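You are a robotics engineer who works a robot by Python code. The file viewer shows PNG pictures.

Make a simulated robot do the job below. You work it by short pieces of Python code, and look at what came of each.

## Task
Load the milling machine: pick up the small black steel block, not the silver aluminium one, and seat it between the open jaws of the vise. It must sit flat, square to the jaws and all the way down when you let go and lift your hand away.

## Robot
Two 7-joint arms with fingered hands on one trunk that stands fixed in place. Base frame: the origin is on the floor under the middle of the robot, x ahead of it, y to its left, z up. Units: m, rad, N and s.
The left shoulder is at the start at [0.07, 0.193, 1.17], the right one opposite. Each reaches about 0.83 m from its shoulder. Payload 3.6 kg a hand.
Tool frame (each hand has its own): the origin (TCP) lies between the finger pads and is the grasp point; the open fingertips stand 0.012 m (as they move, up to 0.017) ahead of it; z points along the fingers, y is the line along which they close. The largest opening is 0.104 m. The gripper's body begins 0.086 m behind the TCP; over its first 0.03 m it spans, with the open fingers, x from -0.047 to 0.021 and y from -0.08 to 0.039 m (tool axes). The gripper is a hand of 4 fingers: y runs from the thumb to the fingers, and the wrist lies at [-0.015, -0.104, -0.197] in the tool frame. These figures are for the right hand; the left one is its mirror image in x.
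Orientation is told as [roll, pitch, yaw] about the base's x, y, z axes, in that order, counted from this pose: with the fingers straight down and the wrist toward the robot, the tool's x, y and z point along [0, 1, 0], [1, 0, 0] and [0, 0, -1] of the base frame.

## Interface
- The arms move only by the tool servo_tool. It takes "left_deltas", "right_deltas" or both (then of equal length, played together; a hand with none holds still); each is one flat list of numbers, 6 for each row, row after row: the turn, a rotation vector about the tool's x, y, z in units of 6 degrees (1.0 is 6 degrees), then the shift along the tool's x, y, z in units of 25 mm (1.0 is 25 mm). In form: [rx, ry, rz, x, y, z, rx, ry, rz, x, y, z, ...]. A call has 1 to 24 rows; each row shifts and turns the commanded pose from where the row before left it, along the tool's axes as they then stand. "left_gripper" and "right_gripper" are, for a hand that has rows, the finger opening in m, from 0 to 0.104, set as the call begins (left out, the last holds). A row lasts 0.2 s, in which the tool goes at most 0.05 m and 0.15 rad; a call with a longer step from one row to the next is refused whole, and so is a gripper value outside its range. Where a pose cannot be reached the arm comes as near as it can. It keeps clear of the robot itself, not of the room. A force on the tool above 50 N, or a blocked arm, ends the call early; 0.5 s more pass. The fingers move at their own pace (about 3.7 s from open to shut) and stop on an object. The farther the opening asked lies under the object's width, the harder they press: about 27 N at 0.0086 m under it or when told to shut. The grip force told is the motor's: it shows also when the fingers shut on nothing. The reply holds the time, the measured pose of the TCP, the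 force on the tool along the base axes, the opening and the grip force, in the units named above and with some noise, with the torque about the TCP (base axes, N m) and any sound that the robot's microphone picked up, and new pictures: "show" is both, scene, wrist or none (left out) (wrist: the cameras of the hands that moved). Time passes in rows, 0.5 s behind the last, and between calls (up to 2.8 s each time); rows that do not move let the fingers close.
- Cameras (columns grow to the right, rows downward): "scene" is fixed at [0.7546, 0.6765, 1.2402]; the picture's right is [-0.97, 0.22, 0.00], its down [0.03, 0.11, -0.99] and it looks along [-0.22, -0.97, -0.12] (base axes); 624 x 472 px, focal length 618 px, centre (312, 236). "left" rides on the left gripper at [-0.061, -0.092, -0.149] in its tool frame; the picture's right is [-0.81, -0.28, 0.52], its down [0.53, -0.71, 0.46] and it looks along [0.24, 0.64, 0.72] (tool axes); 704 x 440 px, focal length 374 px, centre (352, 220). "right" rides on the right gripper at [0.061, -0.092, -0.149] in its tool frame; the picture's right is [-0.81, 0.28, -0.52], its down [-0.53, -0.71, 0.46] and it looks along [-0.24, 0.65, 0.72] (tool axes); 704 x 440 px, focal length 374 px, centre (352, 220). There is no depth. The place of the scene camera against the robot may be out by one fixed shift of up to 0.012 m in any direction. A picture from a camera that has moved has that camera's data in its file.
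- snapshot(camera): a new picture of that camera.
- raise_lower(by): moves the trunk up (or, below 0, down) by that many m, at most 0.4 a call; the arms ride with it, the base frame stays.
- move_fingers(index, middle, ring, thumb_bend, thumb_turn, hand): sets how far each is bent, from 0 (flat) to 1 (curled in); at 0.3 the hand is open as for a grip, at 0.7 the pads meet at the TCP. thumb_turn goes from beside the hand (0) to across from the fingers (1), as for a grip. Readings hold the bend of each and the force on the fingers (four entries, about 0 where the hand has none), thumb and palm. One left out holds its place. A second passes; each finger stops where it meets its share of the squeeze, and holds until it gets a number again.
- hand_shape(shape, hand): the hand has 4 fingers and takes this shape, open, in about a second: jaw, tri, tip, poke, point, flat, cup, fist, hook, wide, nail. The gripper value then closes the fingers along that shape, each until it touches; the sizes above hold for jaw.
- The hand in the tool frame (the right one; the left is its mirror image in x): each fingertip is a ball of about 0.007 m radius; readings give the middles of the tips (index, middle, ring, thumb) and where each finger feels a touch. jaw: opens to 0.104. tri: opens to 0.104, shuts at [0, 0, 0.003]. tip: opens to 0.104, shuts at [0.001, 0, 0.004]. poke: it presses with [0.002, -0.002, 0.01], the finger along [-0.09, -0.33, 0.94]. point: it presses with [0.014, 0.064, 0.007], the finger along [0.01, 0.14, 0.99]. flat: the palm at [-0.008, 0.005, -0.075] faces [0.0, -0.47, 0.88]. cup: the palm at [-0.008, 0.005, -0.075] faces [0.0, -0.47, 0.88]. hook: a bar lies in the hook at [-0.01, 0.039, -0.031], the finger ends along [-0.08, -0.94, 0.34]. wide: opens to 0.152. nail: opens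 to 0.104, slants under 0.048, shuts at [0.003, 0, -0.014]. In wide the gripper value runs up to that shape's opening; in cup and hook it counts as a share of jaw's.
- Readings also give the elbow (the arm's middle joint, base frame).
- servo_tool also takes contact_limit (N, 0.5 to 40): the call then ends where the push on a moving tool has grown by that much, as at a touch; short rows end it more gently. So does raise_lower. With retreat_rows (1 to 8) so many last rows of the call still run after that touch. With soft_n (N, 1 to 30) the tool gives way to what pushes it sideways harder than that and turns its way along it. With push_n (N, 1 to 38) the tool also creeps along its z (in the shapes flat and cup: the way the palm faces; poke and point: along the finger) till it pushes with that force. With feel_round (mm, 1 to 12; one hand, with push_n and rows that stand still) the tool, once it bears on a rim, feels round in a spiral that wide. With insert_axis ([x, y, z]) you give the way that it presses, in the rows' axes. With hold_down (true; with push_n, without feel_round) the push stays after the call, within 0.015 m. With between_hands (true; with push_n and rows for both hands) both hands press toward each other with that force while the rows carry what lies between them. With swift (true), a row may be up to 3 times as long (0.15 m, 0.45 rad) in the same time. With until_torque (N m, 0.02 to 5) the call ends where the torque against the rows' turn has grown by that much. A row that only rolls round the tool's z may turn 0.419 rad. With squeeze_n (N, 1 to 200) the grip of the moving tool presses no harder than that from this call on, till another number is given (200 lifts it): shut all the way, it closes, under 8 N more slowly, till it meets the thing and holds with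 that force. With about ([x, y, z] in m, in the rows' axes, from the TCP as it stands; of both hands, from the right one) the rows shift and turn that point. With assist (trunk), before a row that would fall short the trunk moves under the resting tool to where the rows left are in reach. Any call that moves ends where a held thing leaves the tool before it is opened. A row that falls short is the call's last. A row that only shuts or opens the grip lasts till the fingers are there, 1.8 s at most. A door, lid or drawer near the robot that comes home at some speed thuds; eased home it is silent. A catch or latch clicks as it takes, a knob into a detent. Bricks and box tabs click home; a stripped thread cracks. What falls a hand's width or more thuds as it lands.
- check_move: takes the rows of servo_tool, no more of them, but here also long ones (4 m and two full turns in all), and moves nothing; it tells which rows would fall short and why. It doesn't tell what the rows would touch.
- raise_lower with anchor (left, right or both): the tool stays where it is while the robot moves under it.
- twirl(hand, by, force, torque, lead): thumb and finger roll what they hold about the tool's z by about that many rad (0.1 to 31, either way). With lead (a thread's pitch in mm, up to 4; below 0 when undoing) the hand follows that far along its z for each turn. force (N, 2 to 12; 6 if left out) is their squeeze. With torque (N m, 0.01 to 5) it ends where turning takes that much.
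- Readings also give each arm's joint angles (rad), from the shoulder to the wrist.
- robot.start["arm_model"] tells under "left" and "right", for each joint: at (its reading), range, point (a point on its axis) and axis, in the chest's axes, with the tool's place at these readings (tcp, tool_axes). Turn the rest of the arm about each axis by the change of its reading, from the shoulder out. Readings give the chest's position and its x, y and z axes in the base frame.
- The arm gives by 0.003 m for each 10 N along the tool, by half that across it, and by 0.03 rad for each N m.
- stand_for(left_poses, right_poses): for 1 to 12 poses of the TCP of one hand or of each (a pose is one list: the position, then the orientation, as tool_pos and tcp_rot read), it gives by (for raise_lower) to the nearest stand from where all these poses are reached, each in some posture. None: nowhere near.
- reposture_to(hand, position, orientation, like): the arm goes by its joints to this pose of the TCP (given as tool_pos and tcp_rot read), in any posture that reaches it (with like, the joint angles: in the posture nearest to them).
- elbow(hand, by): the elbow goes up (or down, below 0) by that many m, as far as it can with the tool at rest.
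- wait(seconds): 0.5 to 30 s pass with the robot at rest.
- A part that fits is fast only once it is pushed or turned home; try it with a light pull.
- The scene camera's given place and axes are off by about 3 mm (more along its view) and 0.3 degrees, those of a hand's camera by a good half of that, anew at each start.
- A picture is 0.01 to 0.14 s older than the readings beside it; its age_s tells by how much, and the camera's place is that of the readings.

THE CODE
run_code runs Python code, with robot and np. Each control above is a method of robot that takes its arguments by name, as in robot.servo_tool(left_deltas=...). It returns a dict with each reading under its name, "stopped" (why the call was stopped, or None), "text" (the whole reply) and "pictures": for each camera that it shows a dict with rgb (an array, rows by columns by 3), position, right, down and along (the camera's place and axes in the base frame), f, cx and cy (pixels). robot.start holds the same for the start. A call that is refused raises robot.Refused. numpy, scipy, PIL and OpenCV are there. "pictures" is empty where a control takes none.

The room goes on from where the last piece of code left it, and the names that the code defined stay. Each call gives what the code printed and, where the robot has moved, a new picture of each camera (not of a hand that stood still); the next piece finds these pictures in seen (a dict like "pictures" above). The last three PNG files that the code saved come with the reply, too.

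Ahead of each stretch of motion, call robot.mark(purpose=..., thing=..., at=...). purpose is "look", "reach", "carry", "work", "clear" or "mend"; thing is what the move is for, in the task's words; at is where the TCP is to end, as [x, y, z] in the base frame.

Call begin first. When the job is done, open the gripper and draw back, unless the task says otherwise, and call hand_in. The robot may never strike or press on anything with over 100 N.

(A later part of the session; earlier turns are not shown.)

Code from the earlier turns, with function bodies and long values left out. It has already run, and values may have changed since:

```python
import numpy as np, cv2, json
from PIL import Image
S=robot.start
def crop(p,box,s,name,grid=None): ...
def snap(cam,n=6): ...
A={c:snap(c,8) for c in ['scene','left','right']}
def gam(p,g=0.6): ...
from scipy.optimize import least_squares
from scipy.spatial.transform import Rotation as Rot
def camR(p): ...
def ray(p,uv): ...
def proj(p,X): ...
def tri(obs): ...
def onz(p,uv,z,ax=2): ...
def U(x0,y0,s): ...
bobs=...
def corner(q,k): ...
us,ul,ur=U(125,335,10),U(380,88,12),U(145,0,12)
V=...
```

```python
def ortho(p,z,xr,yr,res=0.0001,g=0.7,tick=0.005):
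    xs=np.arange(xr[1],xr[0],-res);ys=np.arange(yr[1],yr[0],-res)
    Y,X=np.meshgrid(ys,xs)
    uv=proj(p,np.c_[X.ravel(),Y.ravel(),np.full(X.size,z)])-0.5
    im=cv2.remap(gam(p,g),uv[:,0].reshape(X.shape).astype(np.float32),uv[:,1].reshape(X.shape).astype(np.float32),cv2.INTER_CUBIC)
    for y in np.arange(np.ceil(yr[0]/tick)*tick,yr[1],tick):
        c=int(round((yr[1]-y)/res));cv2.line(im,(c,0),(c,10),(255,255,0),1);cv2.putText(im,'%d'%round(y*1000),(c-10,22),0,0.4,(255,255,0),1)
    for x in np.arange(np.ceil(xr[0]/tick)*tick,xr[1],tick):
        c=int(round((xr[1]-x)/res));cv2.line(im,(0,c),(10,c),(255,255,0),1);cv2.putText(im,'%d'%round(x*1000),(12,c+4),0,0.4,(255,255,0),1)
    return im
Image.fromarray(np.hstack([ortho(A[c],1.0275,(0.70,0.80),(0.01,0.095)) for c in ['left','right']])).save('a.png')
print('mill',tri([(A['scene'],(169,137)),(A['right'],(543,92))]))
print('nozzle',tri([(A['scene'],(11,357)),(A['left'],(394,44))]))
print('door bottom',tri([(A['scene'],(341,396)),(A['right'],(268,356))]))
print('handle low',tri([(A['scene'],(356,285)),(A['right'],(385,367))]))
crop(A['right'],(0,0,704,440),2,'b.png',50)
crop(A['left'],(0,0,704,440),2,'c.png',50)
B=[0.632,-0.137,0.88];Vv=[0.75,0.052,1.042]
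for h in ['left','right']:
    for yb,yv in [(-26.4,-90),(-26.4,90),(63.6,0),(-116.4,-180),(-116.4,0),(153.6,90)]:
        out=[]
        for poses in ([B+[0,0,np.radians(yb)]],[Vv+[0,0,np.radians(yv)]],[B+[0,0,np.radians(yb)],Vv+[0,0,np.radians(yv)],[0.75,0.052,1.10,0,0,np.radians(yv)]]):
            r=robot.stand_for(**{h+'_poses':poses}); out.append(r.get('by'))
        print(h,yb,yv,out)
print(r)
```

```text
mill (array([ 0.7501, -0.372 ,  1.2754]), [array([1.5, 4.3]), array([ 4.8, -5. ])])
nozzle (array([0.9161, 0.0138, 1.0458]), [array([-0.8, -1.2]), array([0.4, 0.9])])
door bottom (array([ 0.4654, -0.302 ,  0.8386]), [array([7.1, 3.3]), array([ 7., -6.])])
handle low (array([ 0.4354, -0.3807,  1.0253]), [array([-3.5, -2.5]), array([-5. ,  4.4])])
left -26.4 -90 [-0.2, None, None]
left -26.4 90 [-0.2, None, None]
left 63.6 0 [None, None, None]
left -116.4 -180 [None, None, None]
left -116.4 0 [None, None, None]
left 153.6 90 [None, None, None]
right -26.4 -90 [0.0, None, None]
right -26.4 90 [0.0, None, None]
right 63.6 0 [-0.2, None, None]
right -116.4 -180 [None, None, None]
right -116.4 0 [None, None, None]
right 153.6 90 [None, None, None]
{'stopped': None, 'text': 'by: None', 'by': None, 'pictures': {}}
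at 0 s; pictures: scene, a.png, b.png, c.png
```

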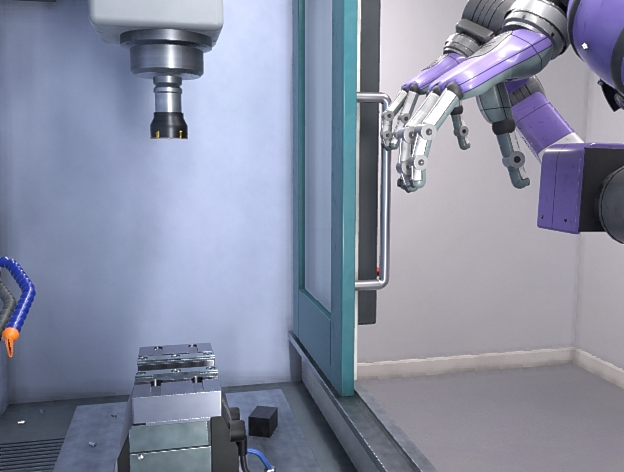

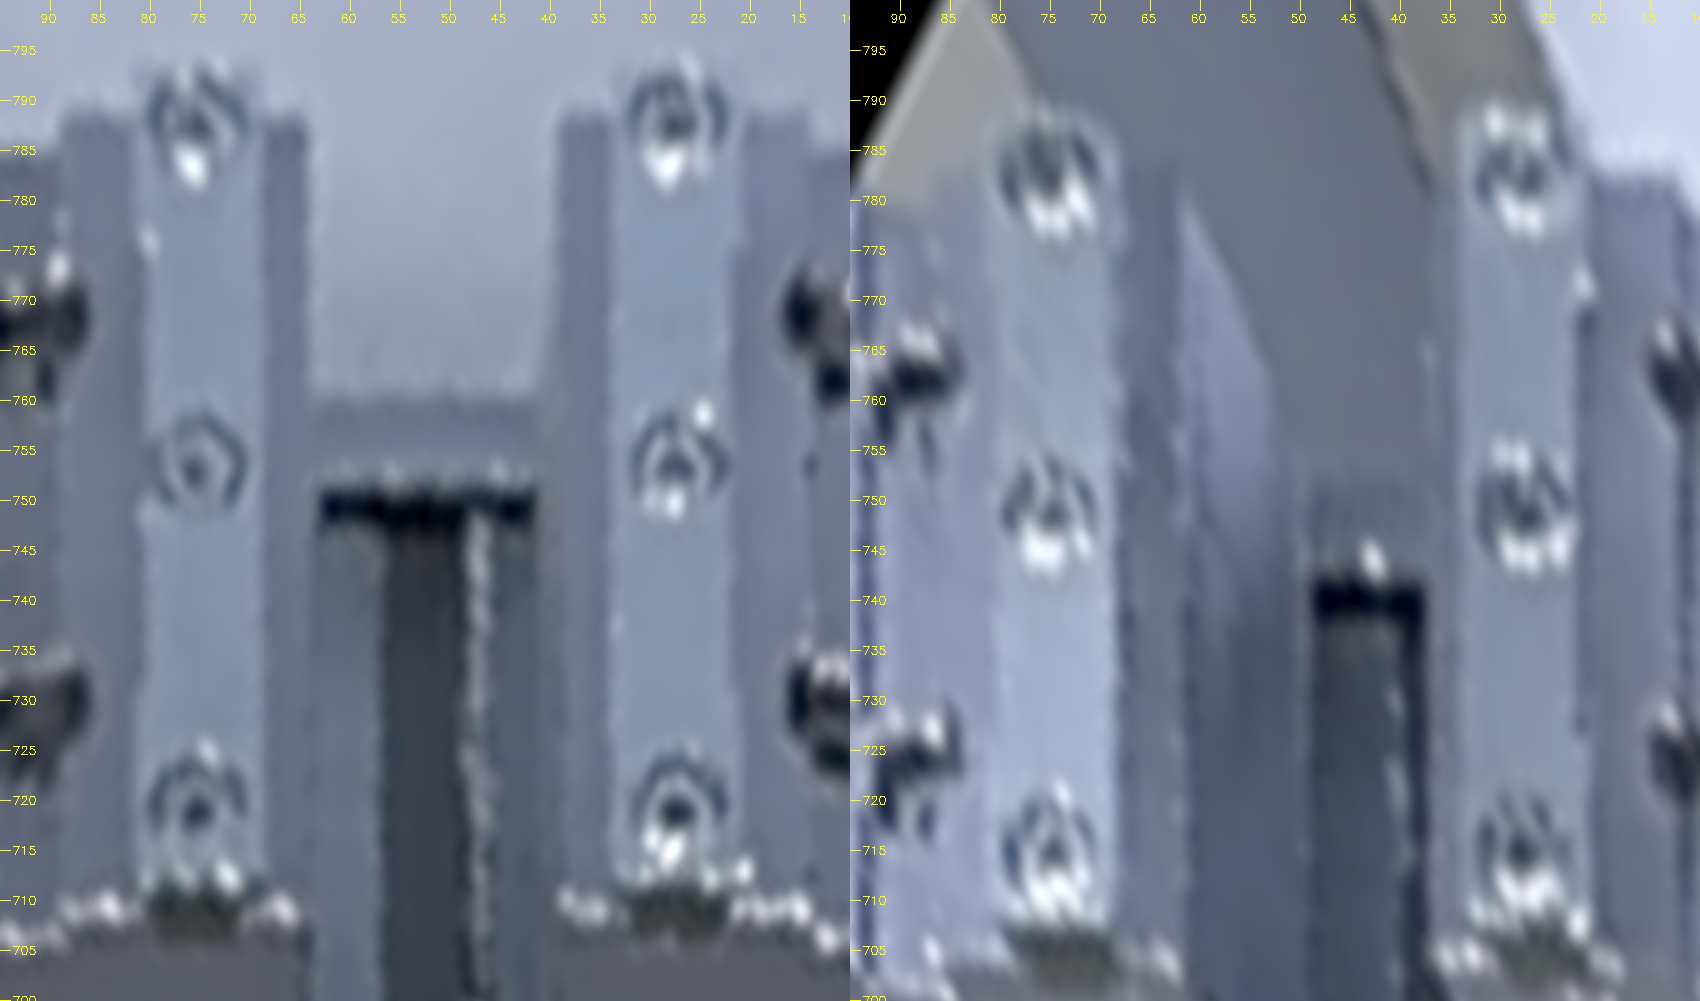

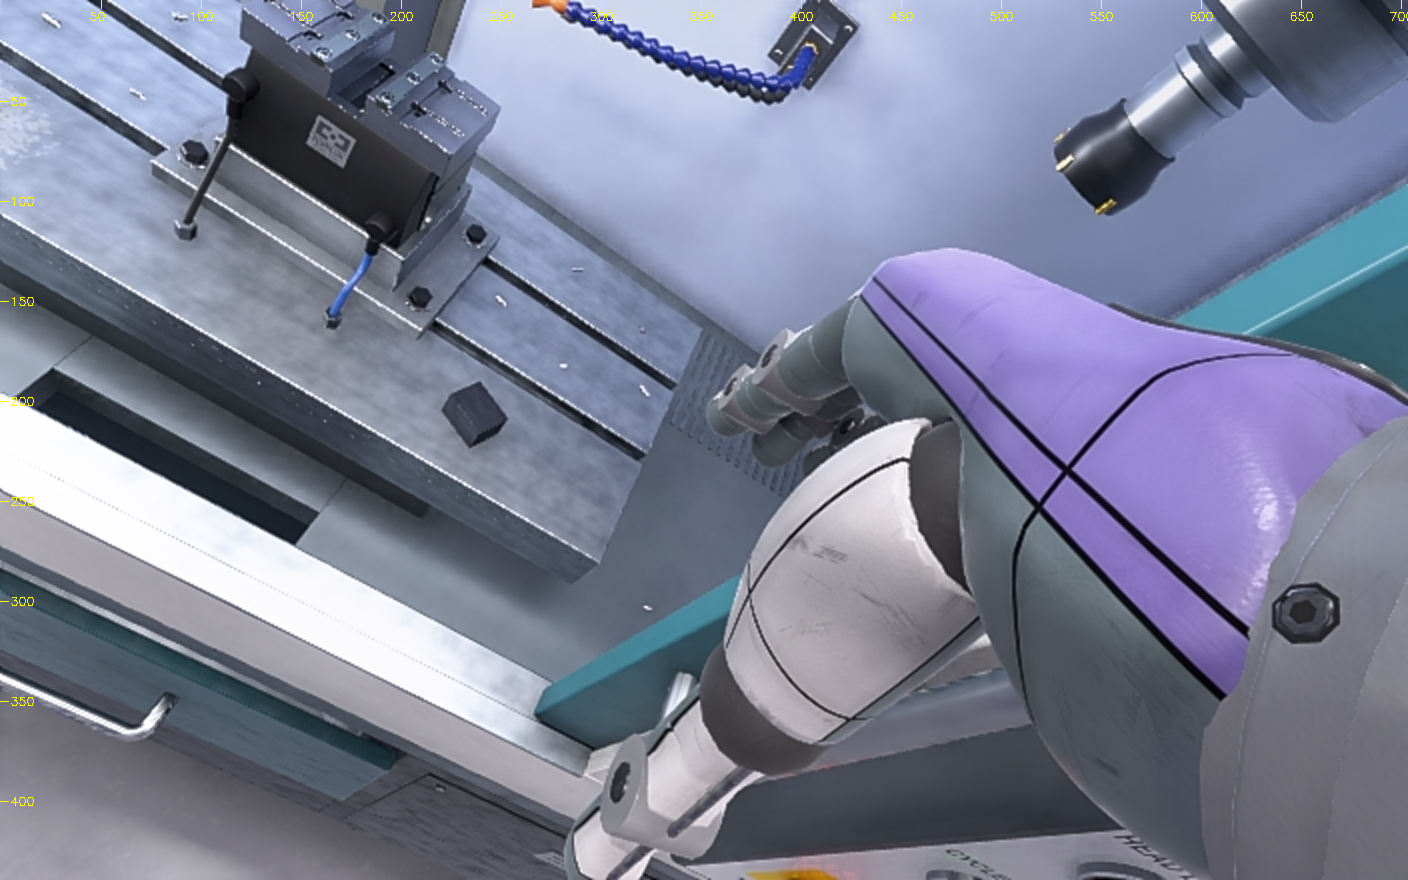

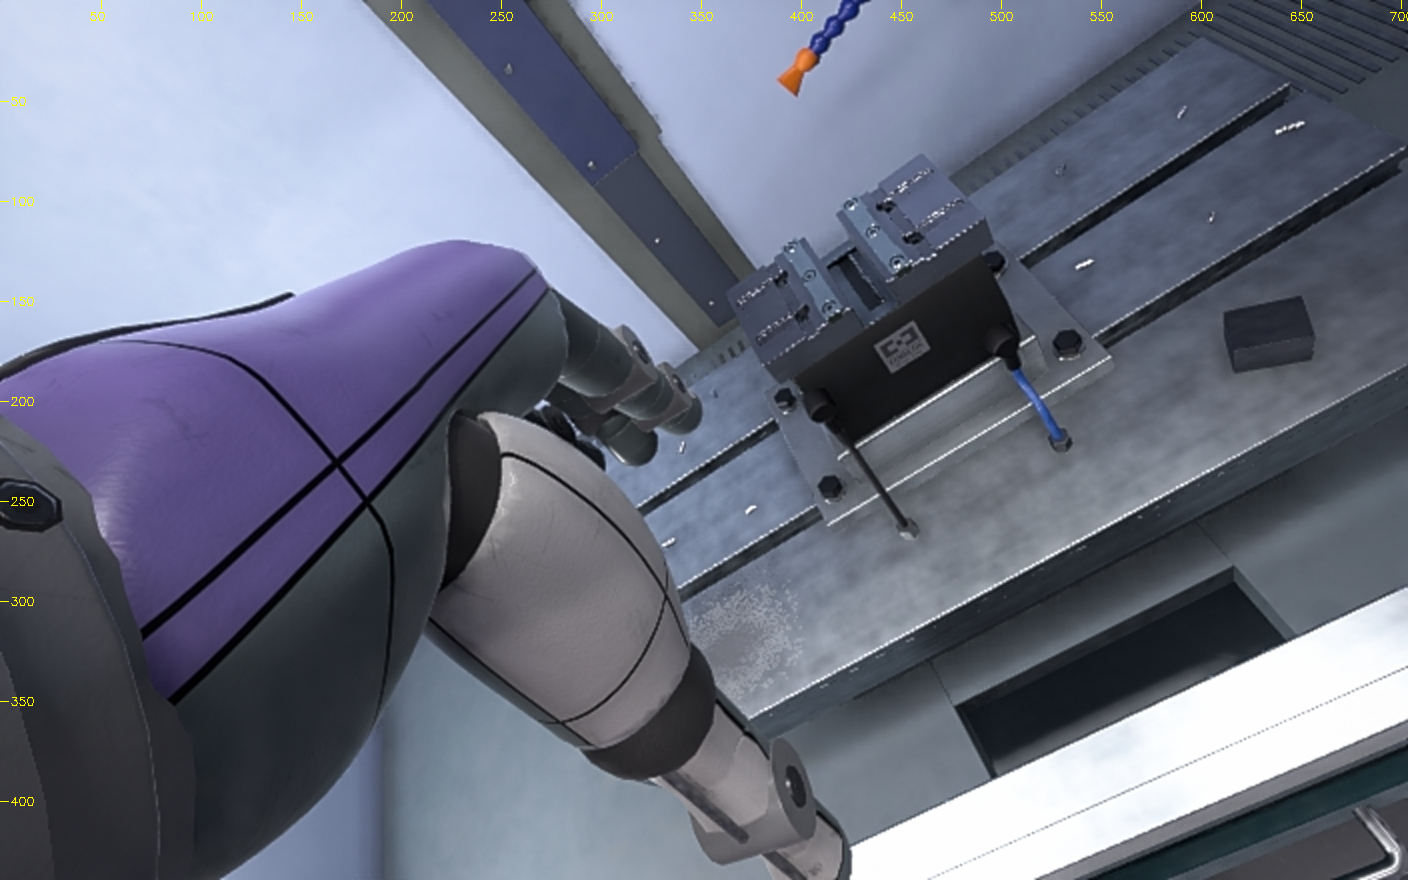

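```python
R0=np.array([[0,1,0],[1,0,0],[0,0,-1.]]).T
def rpy2R(r): return Rot.from_euler('xyz',r).as_matrix()@R0
def R2rpy(R): return Rot.from_matrix(R@R0.T).as_euler('xyz')
def Rz(d): return Rot.from_euler('z',d,degrees=True).as_matrix()
def Rx(d): return Rot.from_euler('x',d,degrees=True).as_matrix()
def Ry(d): return Rot.from_euler('y',d,degrees=True).as_matrix()
CP=np.array(S['chest position']);CR=np.array(S['chest axes']).T
def fk(h,q,dz=0):
    m=S['arm_model'][h];R=np.eye(3);t=np.zeros(3);pts=[]
    for i in range(7):
        p=np.array(m['point'][i]);a=np.array(m['axis'][i]);a=a/np.linalg.norm(a)
        pts.append(R@p+t)
        Ri=Rot.from_rotvec(a*(q[i]-m['at'][i])).as_matrix()
        t=R@(p-Ri@p)+t;R=R@Ri
    W=lambda x:CP+[0,0,dz]+CR@x
    return W(R@np.array(m['tcp'])+t),CR@R@np.array(m['tool_axes']).T,np.array([W(p) for p in pts])
def ik(h,p,R,q0,dz=0):
    rg=np.array(S['arm_model'][h]['range']);q0=np.clip(q0,rg[:,0]+1e-3,rg[:,1]-1e-3)
    def f(q):
        P,Q,_=fk(h,q,dz);return np.r_[(P-p)*10,Rot.from_matrix(Q@R.T).as_rotvec(),0.003*(q-q0)]
    r=least_squares(f,q0,bounds=(rg[:,0],rg[:,1]));return r.x,np.linalg.norm(r.fun[:3])/10,np.linalg.norm(r.fun[3:6])
def rows_for(p,R,poses):
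    out=[]
    for P,Q in poses:
        out+=list(Rot.from_matrix(R.T@Q).as_rotvec()/np.radians(6))+list(R.T@(np.array(P)-p)/0.025);p,R=np.array(P),Q
    return [float(x) for x in out]
pL=np.array(S['left_tool_pos']);RL=rpy2R(S['left_tcp_rot']);qL=np.array(S['left_joint angles'])
print(fk('left',qL))
Bp=np.array([0.632,-0.137,0.878]);Vp=np.array([0.75,0.052,1.04])
for roll,pitch in [(15,0),(20,0),(25,0),(30,0),(35,0),(15,5),(20,5),(25,5),(30,5),(35,5),(25,10)]:
    RV=Rx(-roll)@Ry(-pitch)@R0;RB=Rz(63.6)@RV
    sh=fk('left',qL)[2][1];w=np.array([0.015,-0.104,-0.197])
    d=[np.linalg.norm(P+Q@w-sh) for P,Q in [(Bp,RB),(Vp,RV),(Vp+[0,0,0.04],RV)]]
    by=[robot.stand_for(left_poses=[list(map(float,np.r_[P,R2rpy(Q)]))])['by'] for P,Q in [(Bp,RB),(Vp,RV),(Vp+[0,0,0.04],RV)]]
    print(roll,pitch,np.array(d),by)
RV=Rx(-28)@Ry(-4)@R0;RB=Rz(63.6)@RV
print(robot.check_move(left_deltas=rows_for(pL,RL,[(Bp+[0,0,0.08],RB),(Bp,RB),(Bp+[0,0,0.2],RB),(Vp+[0,0,0.04],RV),(Vp,RV)]))['text'])
```

```text
(array([0.4736, 0.1299, 1.2167]), array([[-0.0002,  1.    ,  0.0004],
       [ 1.    ,  0.0002,  0.0004],
       [ 0.0004,  0.0004, -1.    ]]), array([[0.0705, 0.1257, 1.1691],
       [0.0705, 0.1937, 1.1691],
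       [0.1432, 0.2511, 1.1826],
       [0.3236, 0.3668, 1.2338],
       [0.3551, 0.3027, 1.2989],
       [0.369 , 0.1448, 1.4138],
       [0.4022, 0.1447, 1.3699]]))
15 0 [0.6126 0.5834 0.5886] [None, None, None]
20 0 [0.5985 0.5809 0.5857] [-0.3, None, None]
25 0 [0.5855 0.5789 0.5832] [-0.1, None, None]
30 0 [0.5736 0.5773 0.581 ] [-0.1, None, None]
35 0 [0.5631 0.5762 0.5793] [-0.3, -0.1, None]
15 5 [0.621  0.5663 0.5711] [None, 0.0, 0.0]
20 5 [0.6079 0.5639 0.5682] [None, 0.0, 0.0]
25 5 [0.5957 0.5619 0.5658] [-0.1, 0.0, 0.0]
30 5 [0.5847 0.5604 0.5637] [-0.1, 0.0, 0.0]
35 5 [0.575  0.5594 0.5619] [-0.1, 0.0, 0.0]
25 10 [0.607  0.5461 0.5493] [None, 0.0, 0.0]
every row is in reach
left fingertips at the last pose, as now bent (base frame): [[0.809, 0.047, 1.043], [0.81, 0.062, 1.035], [0.81, 0.079, 1.03], [0.692, 0.049, 1.034]]
at 0 s; pictures: scene
```

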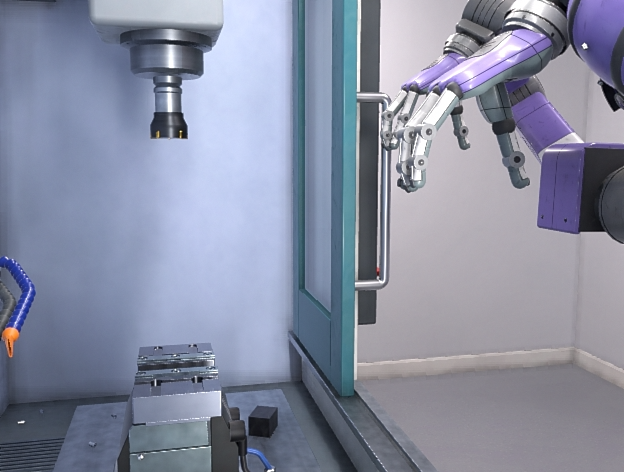

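```python
from scipy.spatial.transform import Slerp
def slerp(Ra,Rb,t): return Ra@Rot.from_rotvec(Rot.from_matrix(Ra.T@Rb).as_rotvec()*t).as_matrix()
def bez(C,t):
    C=[np.array(c,float) for c in C]
    while len(C)>1: C=[(1-t)*a+t*b for a,b in zip(C[:-1],C[1:])]
    return C[0]
def ease(t): return 0.5*t+0.5*(3*t*t-2*t**3)
def segd(p,a,b):
    t=np.clip((p-a)@(b-a)/((b-a)@(b-a)),0,1);return np.linalg.norm(p-a-t*(b-a))
pR=np.array(S['right_tool_pos']);RR=rpy2R(S['right_tcp_rot'])
rt=[pR+RR@np.array(f) for f in S['right_fingertips']]
def audit(poses,q):
    for P,Q in poses:
        q,e,er=ik('left',P,Q,q);_,_,J=fk('left',q)
        dr=min(min(segd(f,J[4],J[5]),segd(f,J[5],P)) for f in rt)
        print(P.round(3),q.round(2),'err %.4f %.3f'%(e,er),'wrist',J[5].round(3),'elb',J[3].round(2),'dR %.3f'%dr)
    return q
ROLL,PITCH=28,3
RV=Rx(-ROLL)@Ry(-PITCH)@R0;RB=Rz(63.6)@RV
pre=np.array([0.632,-0.137,0.877])+RB@np.array([0,0,-0.009])+np.array([-0.008,0.004,0.06])
N=16
path1=[(bez([pL,pL+[0.06,-0.10,-0.04],pre+[-0.02,0.03,0.12],pre],ease(i/N)),slerp(RL,RB,ease(min(1,i/(N-1))))) for i in range(1,N+1)]
q=audit(path1+[(pre+[0.008,-0.004,-0.06],RB)],qL)
rw=rows_for(pL,RL,path1);a=np.array(rw).reshape(-1,6)
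print(np.linalg.norm(a[:,:3],axis=1).max()*np.radians(6),np.linalg.norm(a[:,3:],axis=1).max()*.025)
print(robot.check_move(left_deltas=rows_for(pL,RL,path1+[(pre+[0.008,-0.004,-0.06],RB)]))['text'])
print('door edge',[onz(A['right'],(268,356),z) for z in (0.80,0.83,0.86)],[onz(A['scene'],(341,396),z) for z in (0.80,0.83,0.86)])
print('sill',[onz(A['right'],uv,0.83) for uv in [(0,198),(268,341),(0,245)]],[onz(A['left'],uv,0.83) for uv in [(430,421),(704,293)]])
print('plate corner',tri([(A['left'],(555.5,178)),(A['right'],(210.5,165))]),'hose',tri([(A['left'],(530.5,221)),(A['right'],(166.5,160))]))
```

```text
[0.479 0.117 1.212] [ 2.24  0.63 -0.95  1.93  1.3  -2.01  1.17] err 0.0000 0.000 wrist [0.372 0.131 1.408] elb [0.33 0.36 1.23] dR 0.329
[0.488 0.103 1.205] [ 2.23  0.59 -0.97  1.93  1.25 -2.    1.24] err 0.0000 0.000 wrist [0.376 0.115 1.399] elb [0.34 0.35 1.23] dR 0.315
[0.498 0.085 1.196] [ 2.22  0.54 -1.01  1.92  1.19 -2.    1.34] err 0.0000 0.000 wrist [0.382 0.094 1.387] elb [0.34 0.33 1.23] dR 0.297
[0.51  0.065 1.184] [ 2.21  0.49 -1.05  1.9   1.12 -2.    1.44] err 0.0000 0.000 wrist [0.389 0.07  1.373] elb [0.35 0.32 1.23] dR 0.276
[0.522 0.043 1.17 ] [ 2.19  0.42 -1.1   1.87  1.05 -2.    1.55] err 0.0000 0.000 wrist [0.397 0.044 1.355] elb [0.36 0.3  1.22] dR 0.252
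[0.535 0.019 1.152] [ 2.16  0.35 -1.14  1.82  0.97 -2.    1.66] err 0.0000 0.000 wrist [0.405 0.015 1.334] elb [0.37 0.27 1.21] dR 0.225
[ 0.548 -0.004  1.133] [ 2.13  0.27 -1.19  1.76  0.89 -1.99  1.78] err 0.0000 0.000 wrist [ 0.415 -0.015  1.312] elb [0.38 0.25 1.2 ] dR 0.196
[ 0.561 -0.028  1.111] [ 2.1   0.19 -1.24  1.69  0.82 -1.99  1.89] err 0.0000 0.000 wrist [ 0.424 -0.044  1.287] elb [0.38 0.23 1.19] dR 0.165
[ 0.573 -0.05   1.088] [ 2.07  0.11 -1.28  1.6   0.75 -1.98  1.99] err 0.0000 0.000 wrist [ 0.433 -0.073  1.261] elb [0.38 0.2  1.18] dR 0.134
[ 0.585 -0.07   1.064] [ 2.03  0.03 -1.32  1.5   0.68 -1.96  2.09] err 0.0000 0.000 wrist [ 0.443 -0.1    1.234] elb [0.38 0.17 1.17] dR 0.111
[ 0.594 -0.087  1.04 ] [ 1.99 -0.04 -1.36  1.4   0.63 -1.94  2.17] err 0.0000 0.000 wrist [ 0.451 -0.124  1.208] elb [0.38 0.15 1.15] dR 0.101
[ 0.602 -0.102  1.017] [ 1.95 -0.11 -1.39  1.29  0.58 -1.91  2.25] err 0.0000 0.000 wrist [ 0.459 -0.145  1.182] elb [0.38 0.13 1.14] dR 0.105
[ 0.609 -0.113  0.995] [ 1.92 -0.18 -1.41  1.18  0.54 -1.88  2.32] err 0.0000 0.000 wrist [ 0.465 -0.162  1.159] elb [0.37 0.11 1.13] dR 0.117
[ 0.614 -0.122  0.975] [ 1.89 -0.23 -1.43  1.08  0.51 -1.84  2.38] err 0.0000 0.000 wrist [ 0.47  -0.175  1.138] elb [0.36 0.09 1.12] dR 0.134
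[ 0.618 -0.128  0.958] [ 1.86 -0.28 -1.44  0.99  0.49 -1.81  2.42] err 0.0000 0.000 wrist [ 0.474 -0.185  1.12 ] elb [0.36 0.08 1.11] dR 0.149
[ 0.62  -0.132  0.945] [ 1.84 -0.3  -1.46  0.94  0.48 -1.77  2.42] err 0.0000 0.000 wrist [ 0.477 -0.188  1.107] elb [0.35 0.07 1.11] dR 0.162
[ 0.628 -0.136  0.885] [ 1.75 -0.37 -1.52  0.76  0.43 -1.62  2.44] err 0.0000 0.000 wrist [ 0.485 -0.192  1.047] elb [0.34 0.05 1.08] dR 0.218
0.10114660390204608 0.03438463459880358
every row is in reach
left fingertips at the last pose, as now bent (base frame): [[0.659, -0.086, 0.887], [0.647, -0.078, 0.879], [0.632, -0.07, 0.874], [0.605, -0.189, 0.88]]
door edge [array([ 0.465 , -0.3055,  0.8   ]), array([ 0.4554, -0.2979,  0.83  ]), array([ 0.4458, -0.2903,  0.86  ])] [array([ 0.4461, -0.4148,  0.8   ]), array([ 0.4671, -0.3404,  0.83  ]), array([ 0.4881, -0.2661,  0.86  ])]
sill [array([0.4789, 0.119 , 0.83  ]), array([ 0.4757, -0.2881,  0.83  ]), array([0.4273, 0.0753, 0.83  ])] [array([0.4831, 0.2495, 0.83  ]), array([ 0.4831, -0.1025,  0.83  ])]
plate corner (array([ 0.6755, -0.0627,  0.8758]), [array([0.4, 1.2]), array([ 0.8, -0.6])]) hose (array([ 0.6456, -0.0041,  0.8631]), [array([0.2, 0.7]), array([ 0.5, -0.3])])
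at 0 s; pictures: scene
```

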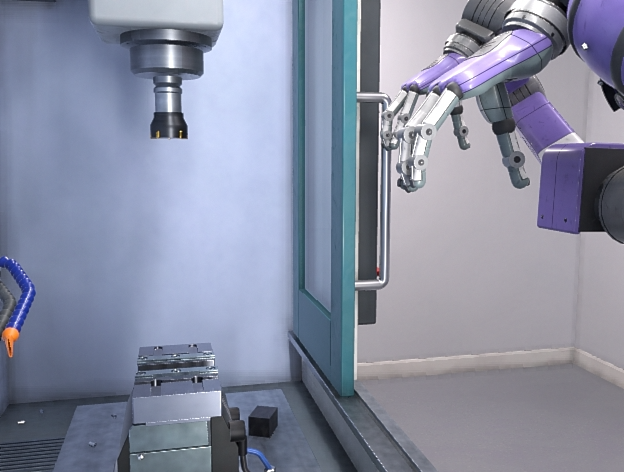

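```python
path1=[(bez([pL,pL+[0.03,-0.05,-0.10],pre+[-0.045,0.055,0.06],pre],ease(i/N)),slerp(RL,RB,ease(i/N))) for i in range(1,N+1)]
q=audit(path1[5:],qL)
robot.mark(purpose='reach',thing='small black steel block',at=[0.628,-0.136,0.885])
r=robot.hand_shape(shape='tri',hand='left')
print(r['text'])
cmd=[pL.copy(),RL.copy()]
LOG=[]
def go(poses,**k):
    r=robot.servo_tool(left_deltas=rows_for(cmd[0],cmd[1],poses),**k)
    cmd[0],cmd[1]=np.array(poses[-1][0]),poses[-1][1]
    LOG.append(r)
    print('\n'.join(l for l in r['text'].split('\n') if not l.startswith('right_')))
    print('stopped',r['stopped'],'poserr',np.array(r['left_tool_pos'])-cmd[0],'roterr deg',np.degrees(Rot.from_matrix(rpy2R(r['left_tcp_rot'])@cmd[1].T).as_rotvec()))
    return r
r=go(path1,left_gripper=0.07)
```

```text
[0.516 0.048 1.112] [ 2.04  0.46 -1.12  2.01  0.94 -2.    1.67] err 0.0000 0.000 wrist [0.388 0.045 1.295] elb [0.36 0.31 1.18] dR 0.252
[0.528 0.025 1.089] [ 2.01  0.38 -1.18  1.96  0.85 -2.    1.78] err 0.0000 0.000 wrist [0.396 0.017 1.269] elb [0.37 0.29 1.17] dR 0.225
[0.541 0.    1.066] [ 1.98  0.3  -1.24  1.88  0.76 -2.    1.89] err 0.0000 0.000 wrist [ 0.405 -0.013  1.243] elb [0.38 0.26 1.15] dR 0.195
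[ 0.554 -0.024  1.044] [ 1.94  0.22 -1.28  1.79  0.68 -1.99  1.99] err 0.0000 0.000 wrist [ 0.415 -0.043  1.218] elb [0.38 0.23 1.14] dR 0.168
[ 0.566 -0.047  1.023] [ 1.91  0.13 -1.32  1.68  0.62 -1.97  2.07] err 0.0000 0.000 wrist [ 0.426 -0.073  1.195] elb [0.38 0.21 1.13] dR 0.148
[ 0.579 -0.069  1.004] [ 1.88  0.04 -1.35  1.55  0.56 -1.95  2.15] err 0.0000 0.000 wrist [ 0.436 -0.101  1.174] elb [0.38 0.18 1.12] dR 0.136
[ 0.59  -0.087  0.987] [ 1.86 -0.04 -1.37  1.42  0.51 -1.92  2.22] err 0.0000 0.000 wrist [ 0.446 -0.126  1.155] elb [0.38 0.15 1.11] dR 0.134
[ 0.6   -0.103  0.973] [ 1.84 -0.12 -1.39  1.29  0.48 -1.89  2.28] err 0.0000 0.000 wrist [ 0.456 -0.147  1.139] elb [0.37 0.13 1.11] dR 0.138
[ 0.608 -0.116  0.961] [ 1.83 -0.19 -1.4   1.16  0.45 -1.85  2.33] err 0.0000 0.000 wrist [ 0.464 -0.165  1.125] elb [0.36 0.11 1.1 ] dR 0.146
[ 0.615 -0.125  0.952] [ 1.82 -0.25 -1.4   1.04  0.43 -1.82  2.37] err 0.0000 0.000 wrist [ 0.471 -0.179  1.115] elb [0.36 0.09 1.1 ] dR 0.154
[ 0.62  -0.132  0.945] [ 1.81 -0.3  -1.4   0.94  0.42 -1.79  2.39] err 0.0000 0.000 wrist [ 0.477 -0.188  1.107] elb [0.35 0.07 1.1 ] dR 0.162
t: 0.9
left_tool_pos: [0.4726, 0.1287, 1.217]
left_tcp_rot: [-0.001, 0.0, 0.0]
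left_ft_force: [0.4, 0.4, 0.0]
left_moment: [-0.01, 0.01, 0.02]
left_width: 0.1022
left_gripper_force: 0.0
left_shape: tri
left_bend: [0.31, 0.3, 0.93, 0.3, 0.97]
left_finger forces: [0.1, 0.1, 0.0, 0.1, 0.0, 0.0]
left_fingertips: [[-0.0072, 0.0582, 0.0025], [0.0088, 0.0592, 0.0033], [0.026, -0.0071, -0.0506], [-0.0004, -0.0589, 0.0018]]
left_joint angles: [2.243, 0.661, -0.923, 1.934, 1.33, -2.011, 1.1]
left_elbow: [0.3252, 0.3656, 1.2324]
right_tool_pos: [0.3627, -0.2128, 1.2607]
right_tcp_rot: [0.001, -0.001, -0.003]
right_ft_force: [0.1, -0.3, 0.5]
right_moment: [-0.01, -0.01, 0.02]
right_width: 0.1037
right_gripper_force: 0.0
right_shape: jaw
right_bend: [0.3, 0.3, 0.3, 0.3, 0.97]
right_finger forces: [0.0, 0.1, 0.0, 0.0, 0.0, 0.0]
right_fingertips: [[0.0064, 0.0575, 0.0031], [-0.0113, 0.0594, 0.0045], [-0.0282, 0.0588, 0.0001], [0.0003, -0.0594, 0.0023]]
right_joint angles: [0.52, 2.169, 0.827, 2.115, -1.101, 1.424, -2.229]
right_elbow: [0.084, -0.4371, 1.3631]
trunk travel left (down, up): [-0.403, 0.133]
chest position: [0.0528, 0.0011, 1.1785]
chest axes: [[0.8827, 0.0, -0.4699], [0.0, 1.0, 0.0], [0.4699, 0.0, 0.8827]]
t: 4.6
left_tool_pos: [0.619, -0.1336, 0.9439]
left_tcp_rot: [-0.489, -0.043, 1.135]
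left_ft_force: [0.6, 0.1, 0.4]
left_moment: [-0.02, 0.0, 0.0]
left_width: 0.0719
left_gripper_force: 0.2
left_shape: tri
left_bend: [0.43, 0.43, 0.95, 0.42, 0.99]
left_finger forces: [0.0, 0.1, 0.1, 0.0, 0.0, 0.1]
left_fingertips: [[-0.0078, 0.0417, 0.0041], [0.0084, 0.0421, 0.0043], [0.0255, -0.0073, -0.0552], [0.0002, -0.0428, 0.003]]
left_joint angles: [1.941, -0.295, -1.632, 0.944, 0.698, -1.712, 2.517]
left_elbow: [0.3562, 0.0729, 1.1379]
left joints allow a turn about the tool's z of: [3.665, -0.175]
trunk travel left (down, up): [-0.403, 0.133]
chest position: [0.0524, -0.0002, 1.1798]
chest axes: [[0.8833, 0.0, -0.4688], [0.0, 1.0, -0.0001], [0.4688, 0.0001, 0.8833]]
stopped None poserr [-0.001  -0.0021 -0.001 ] roterr deg [-0.1613  0.0916  0.022 ]
at 5 s; pictures: scene, left
```

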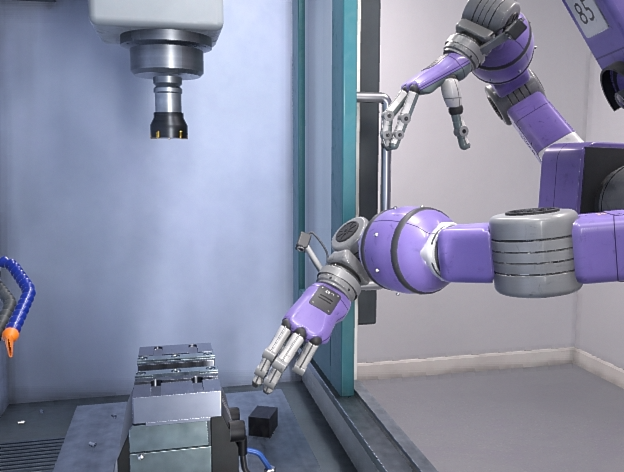

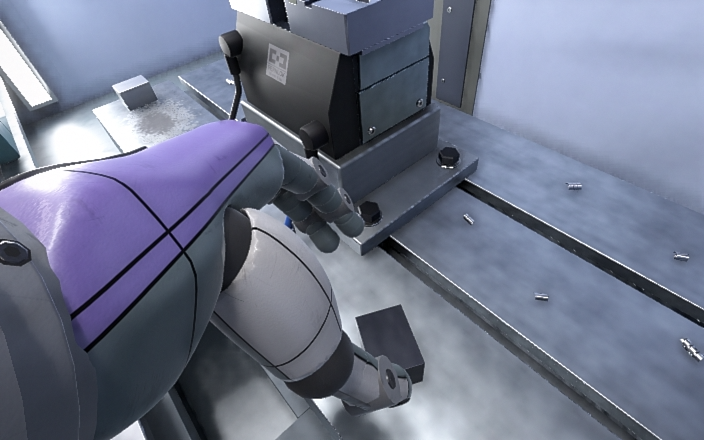

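```python
Bv={c:snap(c,6) for c in ['scene','left','right']}
print({k:v for k,v in Bv['left'].items() if k!='rgb'});print({k:v for k,v in Bv['right'].items() if k!='rgb'})
qb=np.array([0.6322,-0.1372,0.8743,-0.4595,0.0297,0.0398,0.0276])
import itertools
KS=list(itertools.product([-1,1],repeat=3))
ED=[(a,b) for a in KS for b in KS if a<b and sum(x!=y for x,y in zip(a,b))==1]
def draw(c,p,box,s,segs,col=(0,255,0)):
    for a,b in segs:
        u=(proj(p,np.array([a,b]))-box[:2])*s
        cv2.line(c,tuple(np.round(u[0]).astype(int).tolist()),tuple(np.round(u[1]).astype(int).tolist()),col,1,cv2.LINE_AA)
    return c
box=(340,295,440,395)
c=crop(gam(Bv['left'],.7),box,10,'a.png',5)
Image.fromarray(draw(c,Bv['left'],box,10,[(corner(qb,a),corner(qb,b)) for a,b in ED])).save('b.png')
crop(gam(Bv['left'],.8),(210,0,500,265),5,'c.png',10)
```

```text
{'position': array([ 0.5633, -0.2139,  1.1015]), 'right': array([ 0.7542, -0.6508, -0.0876]), 'down': array([-0.5207, -0.5116, -0.6835]), 'along': array([ 0.4   ,  0.561 , -0.7247]), 'f': 373.7, 'cx': 352.0, 'cy': 220.0, 'age_s': 0.045, 'sd': (array([0., 0., 0.]), array([0., 0., 0.]))}
{'position': array([ 0.2694, -0.1506,  1.4099]), 'right': array([ 0.2741, -0.8107,  0.5174]), 'down': array([-0.7138, -0.532 , -0.4554]), 'along': array([ 0.6444, -0.2445, -0.7246]), 'f': 373.7, 'cx': 352.0, 'cy': 220.0, 'age_s': 0.039, 'sd': (array([0., 0., 0.]), array([0., 0., 0.]))}
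at 5 s; pictures: a.png, b.png, c.png
```

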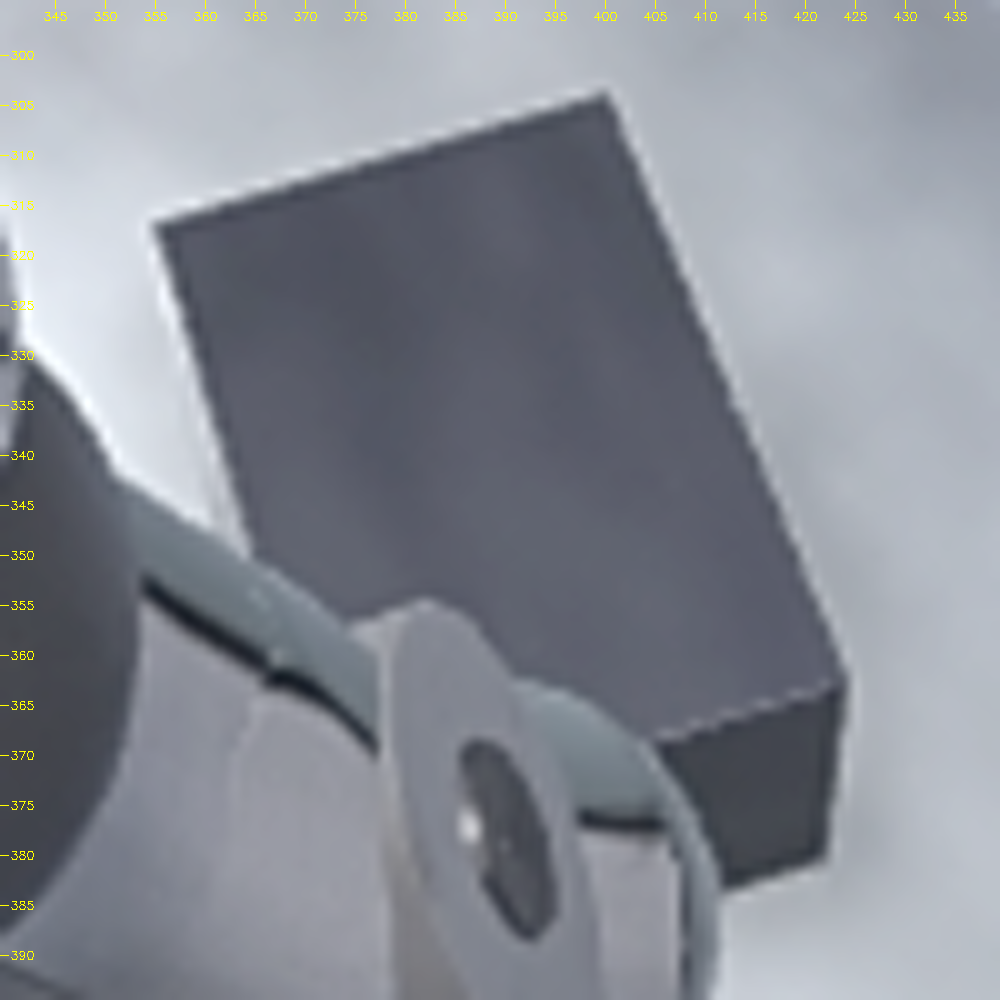

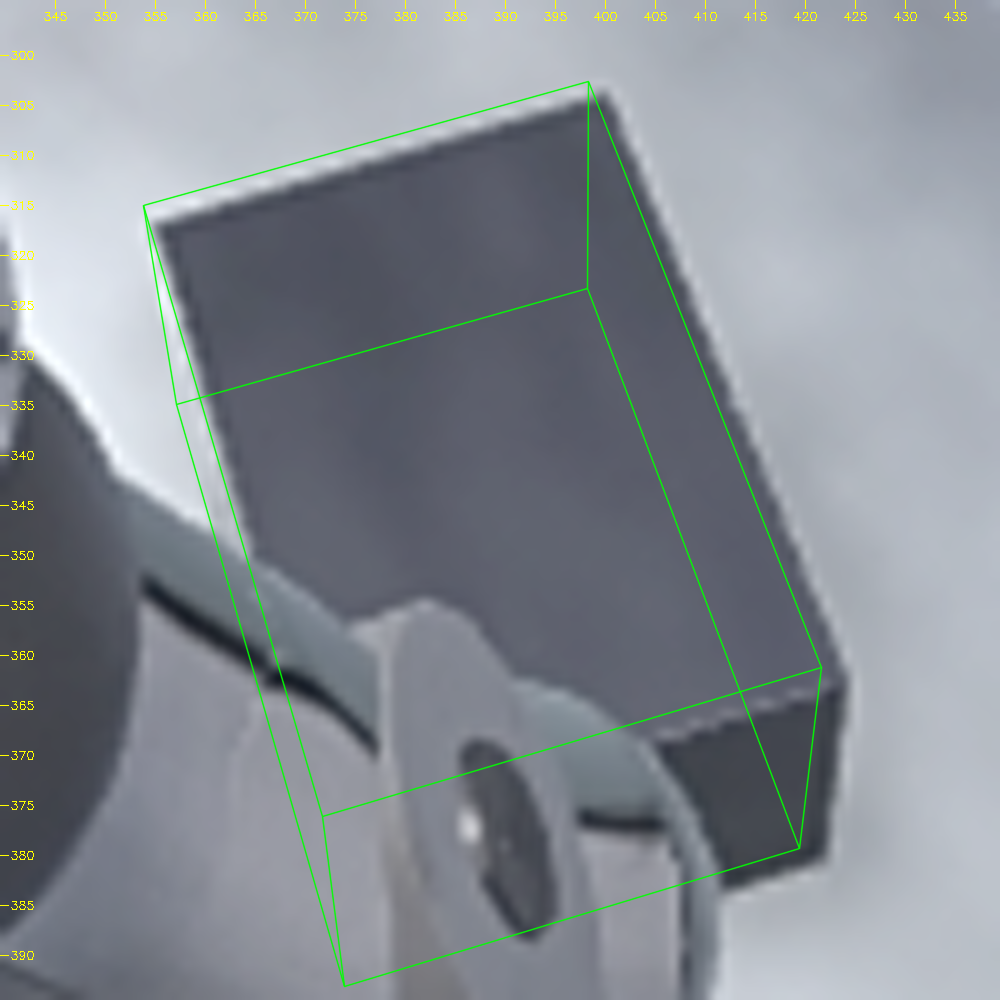

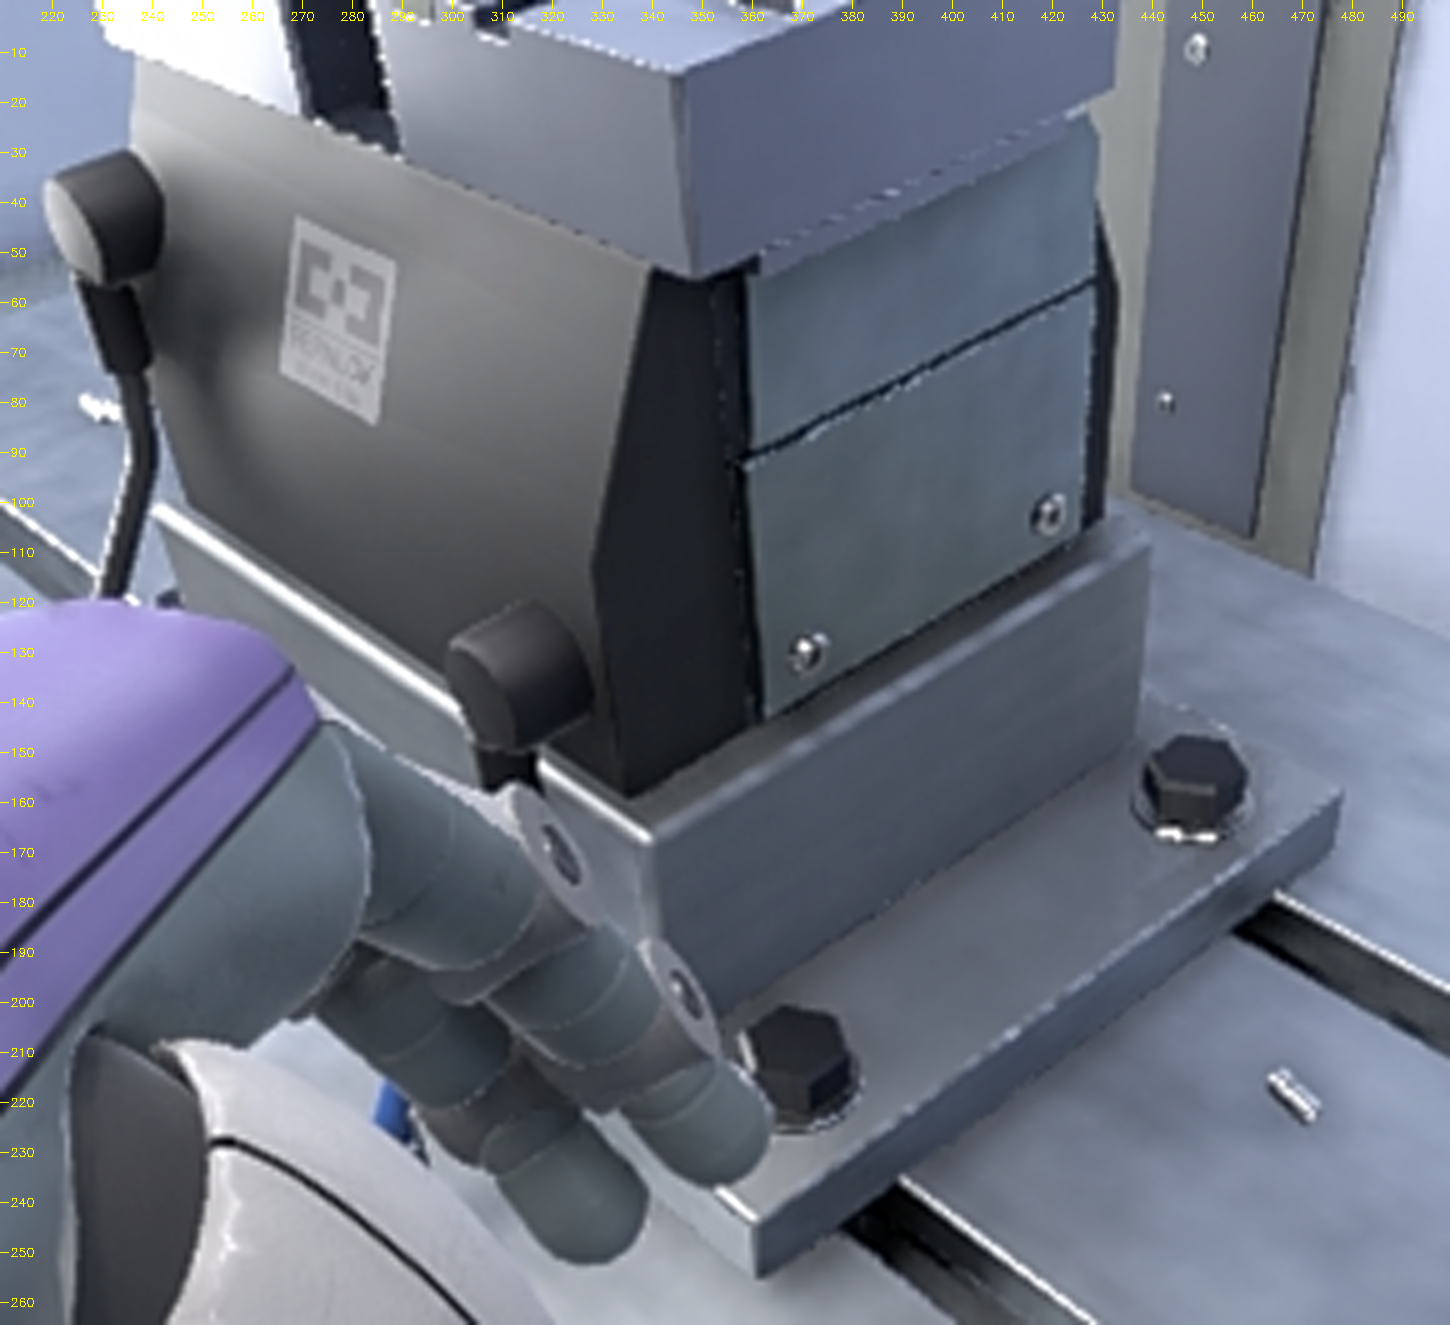

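```python
ub=U(340,295,10);uc=U(210,0,5);ul5=U(350,60,5);ur5=U(70,0,5)
views={'S':(A['scene'],'scene'),'L0':(A['left'],'left'),'R0':(A['right'],'right'),'L1':(Bv['left'],'left')}
nm={'scene':'S','left':'L0','right':'R0'}
BO={nm[c]:o for c,o in bobs.items()}
BO['L1']={(-1,1,1):ub(153,224),(1,1,1):ub(608,92),(1,-1,1):ub(851,680),(1,-1,-1):ub(826,860)}
PO={k:{nm[c]:uv for c,uv in o.items()} for k,o in V.items() if k[0]=='s' or k.startswith('label')}
PO['label_tr']['L1']=uc(396,262);PO['label_tl']['L1']=uc(297,215)
PO['label_br']={'L1':uc(378,425),'L0':ul5(577,571),'R0':ur5(510,421)}
PO['label_bl']={'L1':uc(279,372),'L0':ul5(479,634),'R0':ur5(414,357)}
PO['plate_nr']={'L1':uc(758,1226),'L0':ul5(1029,592),'R0':ur5(705,827)}
PO['plate_fr']={'L1':uc(1343,792),'R0':ur5(900,592)}
PO['riser_nr']={'L1':uc(652,843),'L0':ul5(838,541),'R0':ur5(660,652)}
PO['jawR_n']={'L1':uc(679,74),'L0':ul5(713,247),'R0':ur5(778,388),'S':U(125,335,10)(858,80)}
PO['jawR_f']={'L0':ul5(556,83),'R0':ur5(903,268),'S':U(125,335,10)(147,121)}
PO['bolt_n']={'L1':uc(799,1045),'L0':ul5(919,552),'R0':ur5(703,738)}
PO['bolt_f']={'L1':uc(1197,762),'R0':ur5(842,580)}
PO['chip']={'L1':uc(1295,1096),'L0':ul5(962,360),'R0':ur5(902,751)}
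def adj(p,e):
    M=camR(p);Q=M@Rot.from_rotvec(e[3:]).as_matrix();o=dict(p)
    o['position']=p['position']+M@e[:3];o['right'],o['down'],o['along']=Q.T;return o
SIG={'scene':[.007]*3+[.004]*3,'left':[.0012]*3+[.0025]*3,'right':[.0012]*3+[.0025]*3}
def bundle():
    keys=list(PO);X0=[tri([(views[v][0],uv) for v,uv in PO[k].items()])[0] for k in keys]
    def f(x):
        E={c:x[7+6*i:13+6*i] for i,c in enumerate(SIG)};C={v:adj(p,E[c]) for v,(p,c) in views.items()}
        res=[E[c]/SIG[c] for c in SIG]
        for v,o in BO.items():
            for k,uv in o.items(): res.append((proj(C[v],corner(x[:7],k))-uv)/0.35)
        for i,k in enumerate(keys):
            for v,uv in PO[k].items(): res.append((proj(C[v],x[25+3*i:28+3*i])-uv)/0.45)
        return np.concatenate(res)
    r=least_squares(f,np.r_[qb,np.zeros(18),np.ravel(X0)],loss='soft_l1',x_scale=0.001)
    sd=np.sqrt(np.diag(np.linalg.inv(r.jac.T@r.jac)))
    E={c:r.x[7+6*i:13+6*i] for i,c in enumerate(SIG)};PT={k:r.x[25+3*i:28+3*i] for i,k in enumerate(keys)}
    print('rms',np.std(r.fun),'max',abs(r.fun).max(),'block',r.x[:7],np.degrees(r.x[3]),'sd',sd[:7]);print(E)
    for i,k in enumerate(keys): print(k,PT[k],sd[25+3*i:28+3*i])
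    return r.x[:7],E,PT
qb2,E,PT=bundle()
pT=np.array(r['left_tool_pos']);RT=rpy2R(r['left_tcp_rot'])
tips=pT+np.array(r['left_fingertips'])@RT.T
print(proj(Bv['left'],tips),proj(adj(Bv['left'],E['left']),tips))
print(proj(Bv['scene'],tips),proj(adj(Bv['scene'],E['scene']),tips))
crop(Bv['scene'],(235,340,315,410),12,'a.png',5)
```

```text
rms 0.4983364857634929 max 2.0127818546423475 block [ 0.6335 -0.1384  0.8762 -0.4531  0.03    0.0396  0.0269] -25.958624413334665 sd [0.0007 0.0007 0.0019 0.0043 0.0002 0.0002 0.0003]
{'scene': array([ 0.0027,  0.0057, -0.0035, -0.0016, -0.0002,  0.0007]), 'left': array([ 0.0003, -0.0008,  0.0014,  0.0018,  0.0016,  0.0006]), 'right': array([ 0.0009, -0.0008, -0.0005,  0.0021,  0.0041,  0.0005])}
sL_far [0.7846 0.0736 1.0302] [0.0009 0.0009 0.0017]
sL_mid [0.7511 0.0738 1.03  ] [0.0008 0.0009 0.0017]
sL_near [0.7172 0.0738 1.03  ] [0.0008 0.0009 0.0017]
sR_far [0.7847 0.0265 1.0305] [0.0009 0.0009 0.0017]
sR_mid [0.751  0.0263 1.0304] [0.0008 0.0008 0.0017]
sR_near [0.7171 0.0263 1.0302] [0.0008 0.0008 0.0017]
label_tr [0.7049 0.0348 0.9903] [0.0008 0.001  0.0017]
label_tl [0.7057 0.064  0.9898] [0.0007 0.0009 0.0017]
label_br [0.6959 0.0349 0.9684] [0.0007 0.0009 0.0017]
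label_bl [0.696  0.0644 0.968 ] [0.0007 0.0009 0.0018]
plate_nr [ 0.677  -0.0646  0.8765] [0.0007 0.0008 0.002 ]
plate_fr [ 0.8244 -0.0646  0.8771] [0.0025 0.0015 0.003 ]
riser_nr [ 0.6931 -0.0271  0.9221] [0.0007 0.0009 0.0019]
jawR_n [ 0.7109 -0.028   1.0258] [0.0007 0.0008 0.0016]
jawR_f [ 0.7902 -0.0283  1.0263] [0.0009 0.0009 0.0017]
bolt_n [ 0.7013 -0.0482  0.887 ] [0.001  0.001  0.0022]
bolt_f [ 0.8008 -0.048   0.8886] [0.0022 0.0016 0.0028]
chip [ 0.7656 -0.1003  0.8653] [0.0011 0.0008 0.0022]
[[352.9241 230.0588]
 [329.9527 244.6047]
 [237.9605 301.5551]
 [391.9963 386.5712]] [[351.7344 232.2423]
 [328.6288 246.8701]
 [235.2959 305.2931]
 [391.0578 390.7685]]
[[260.5931 389.3761]
 [270.9488 396.1283]
 [311.377  354.926 ]
 [282.5503 373.2615]] [[258.98   383.3758]
 [269.2857 390.0696]
 [309.5803 349.255 ]
 [280.9982 367.7761]]
at 5 s; pictures: a.png
```

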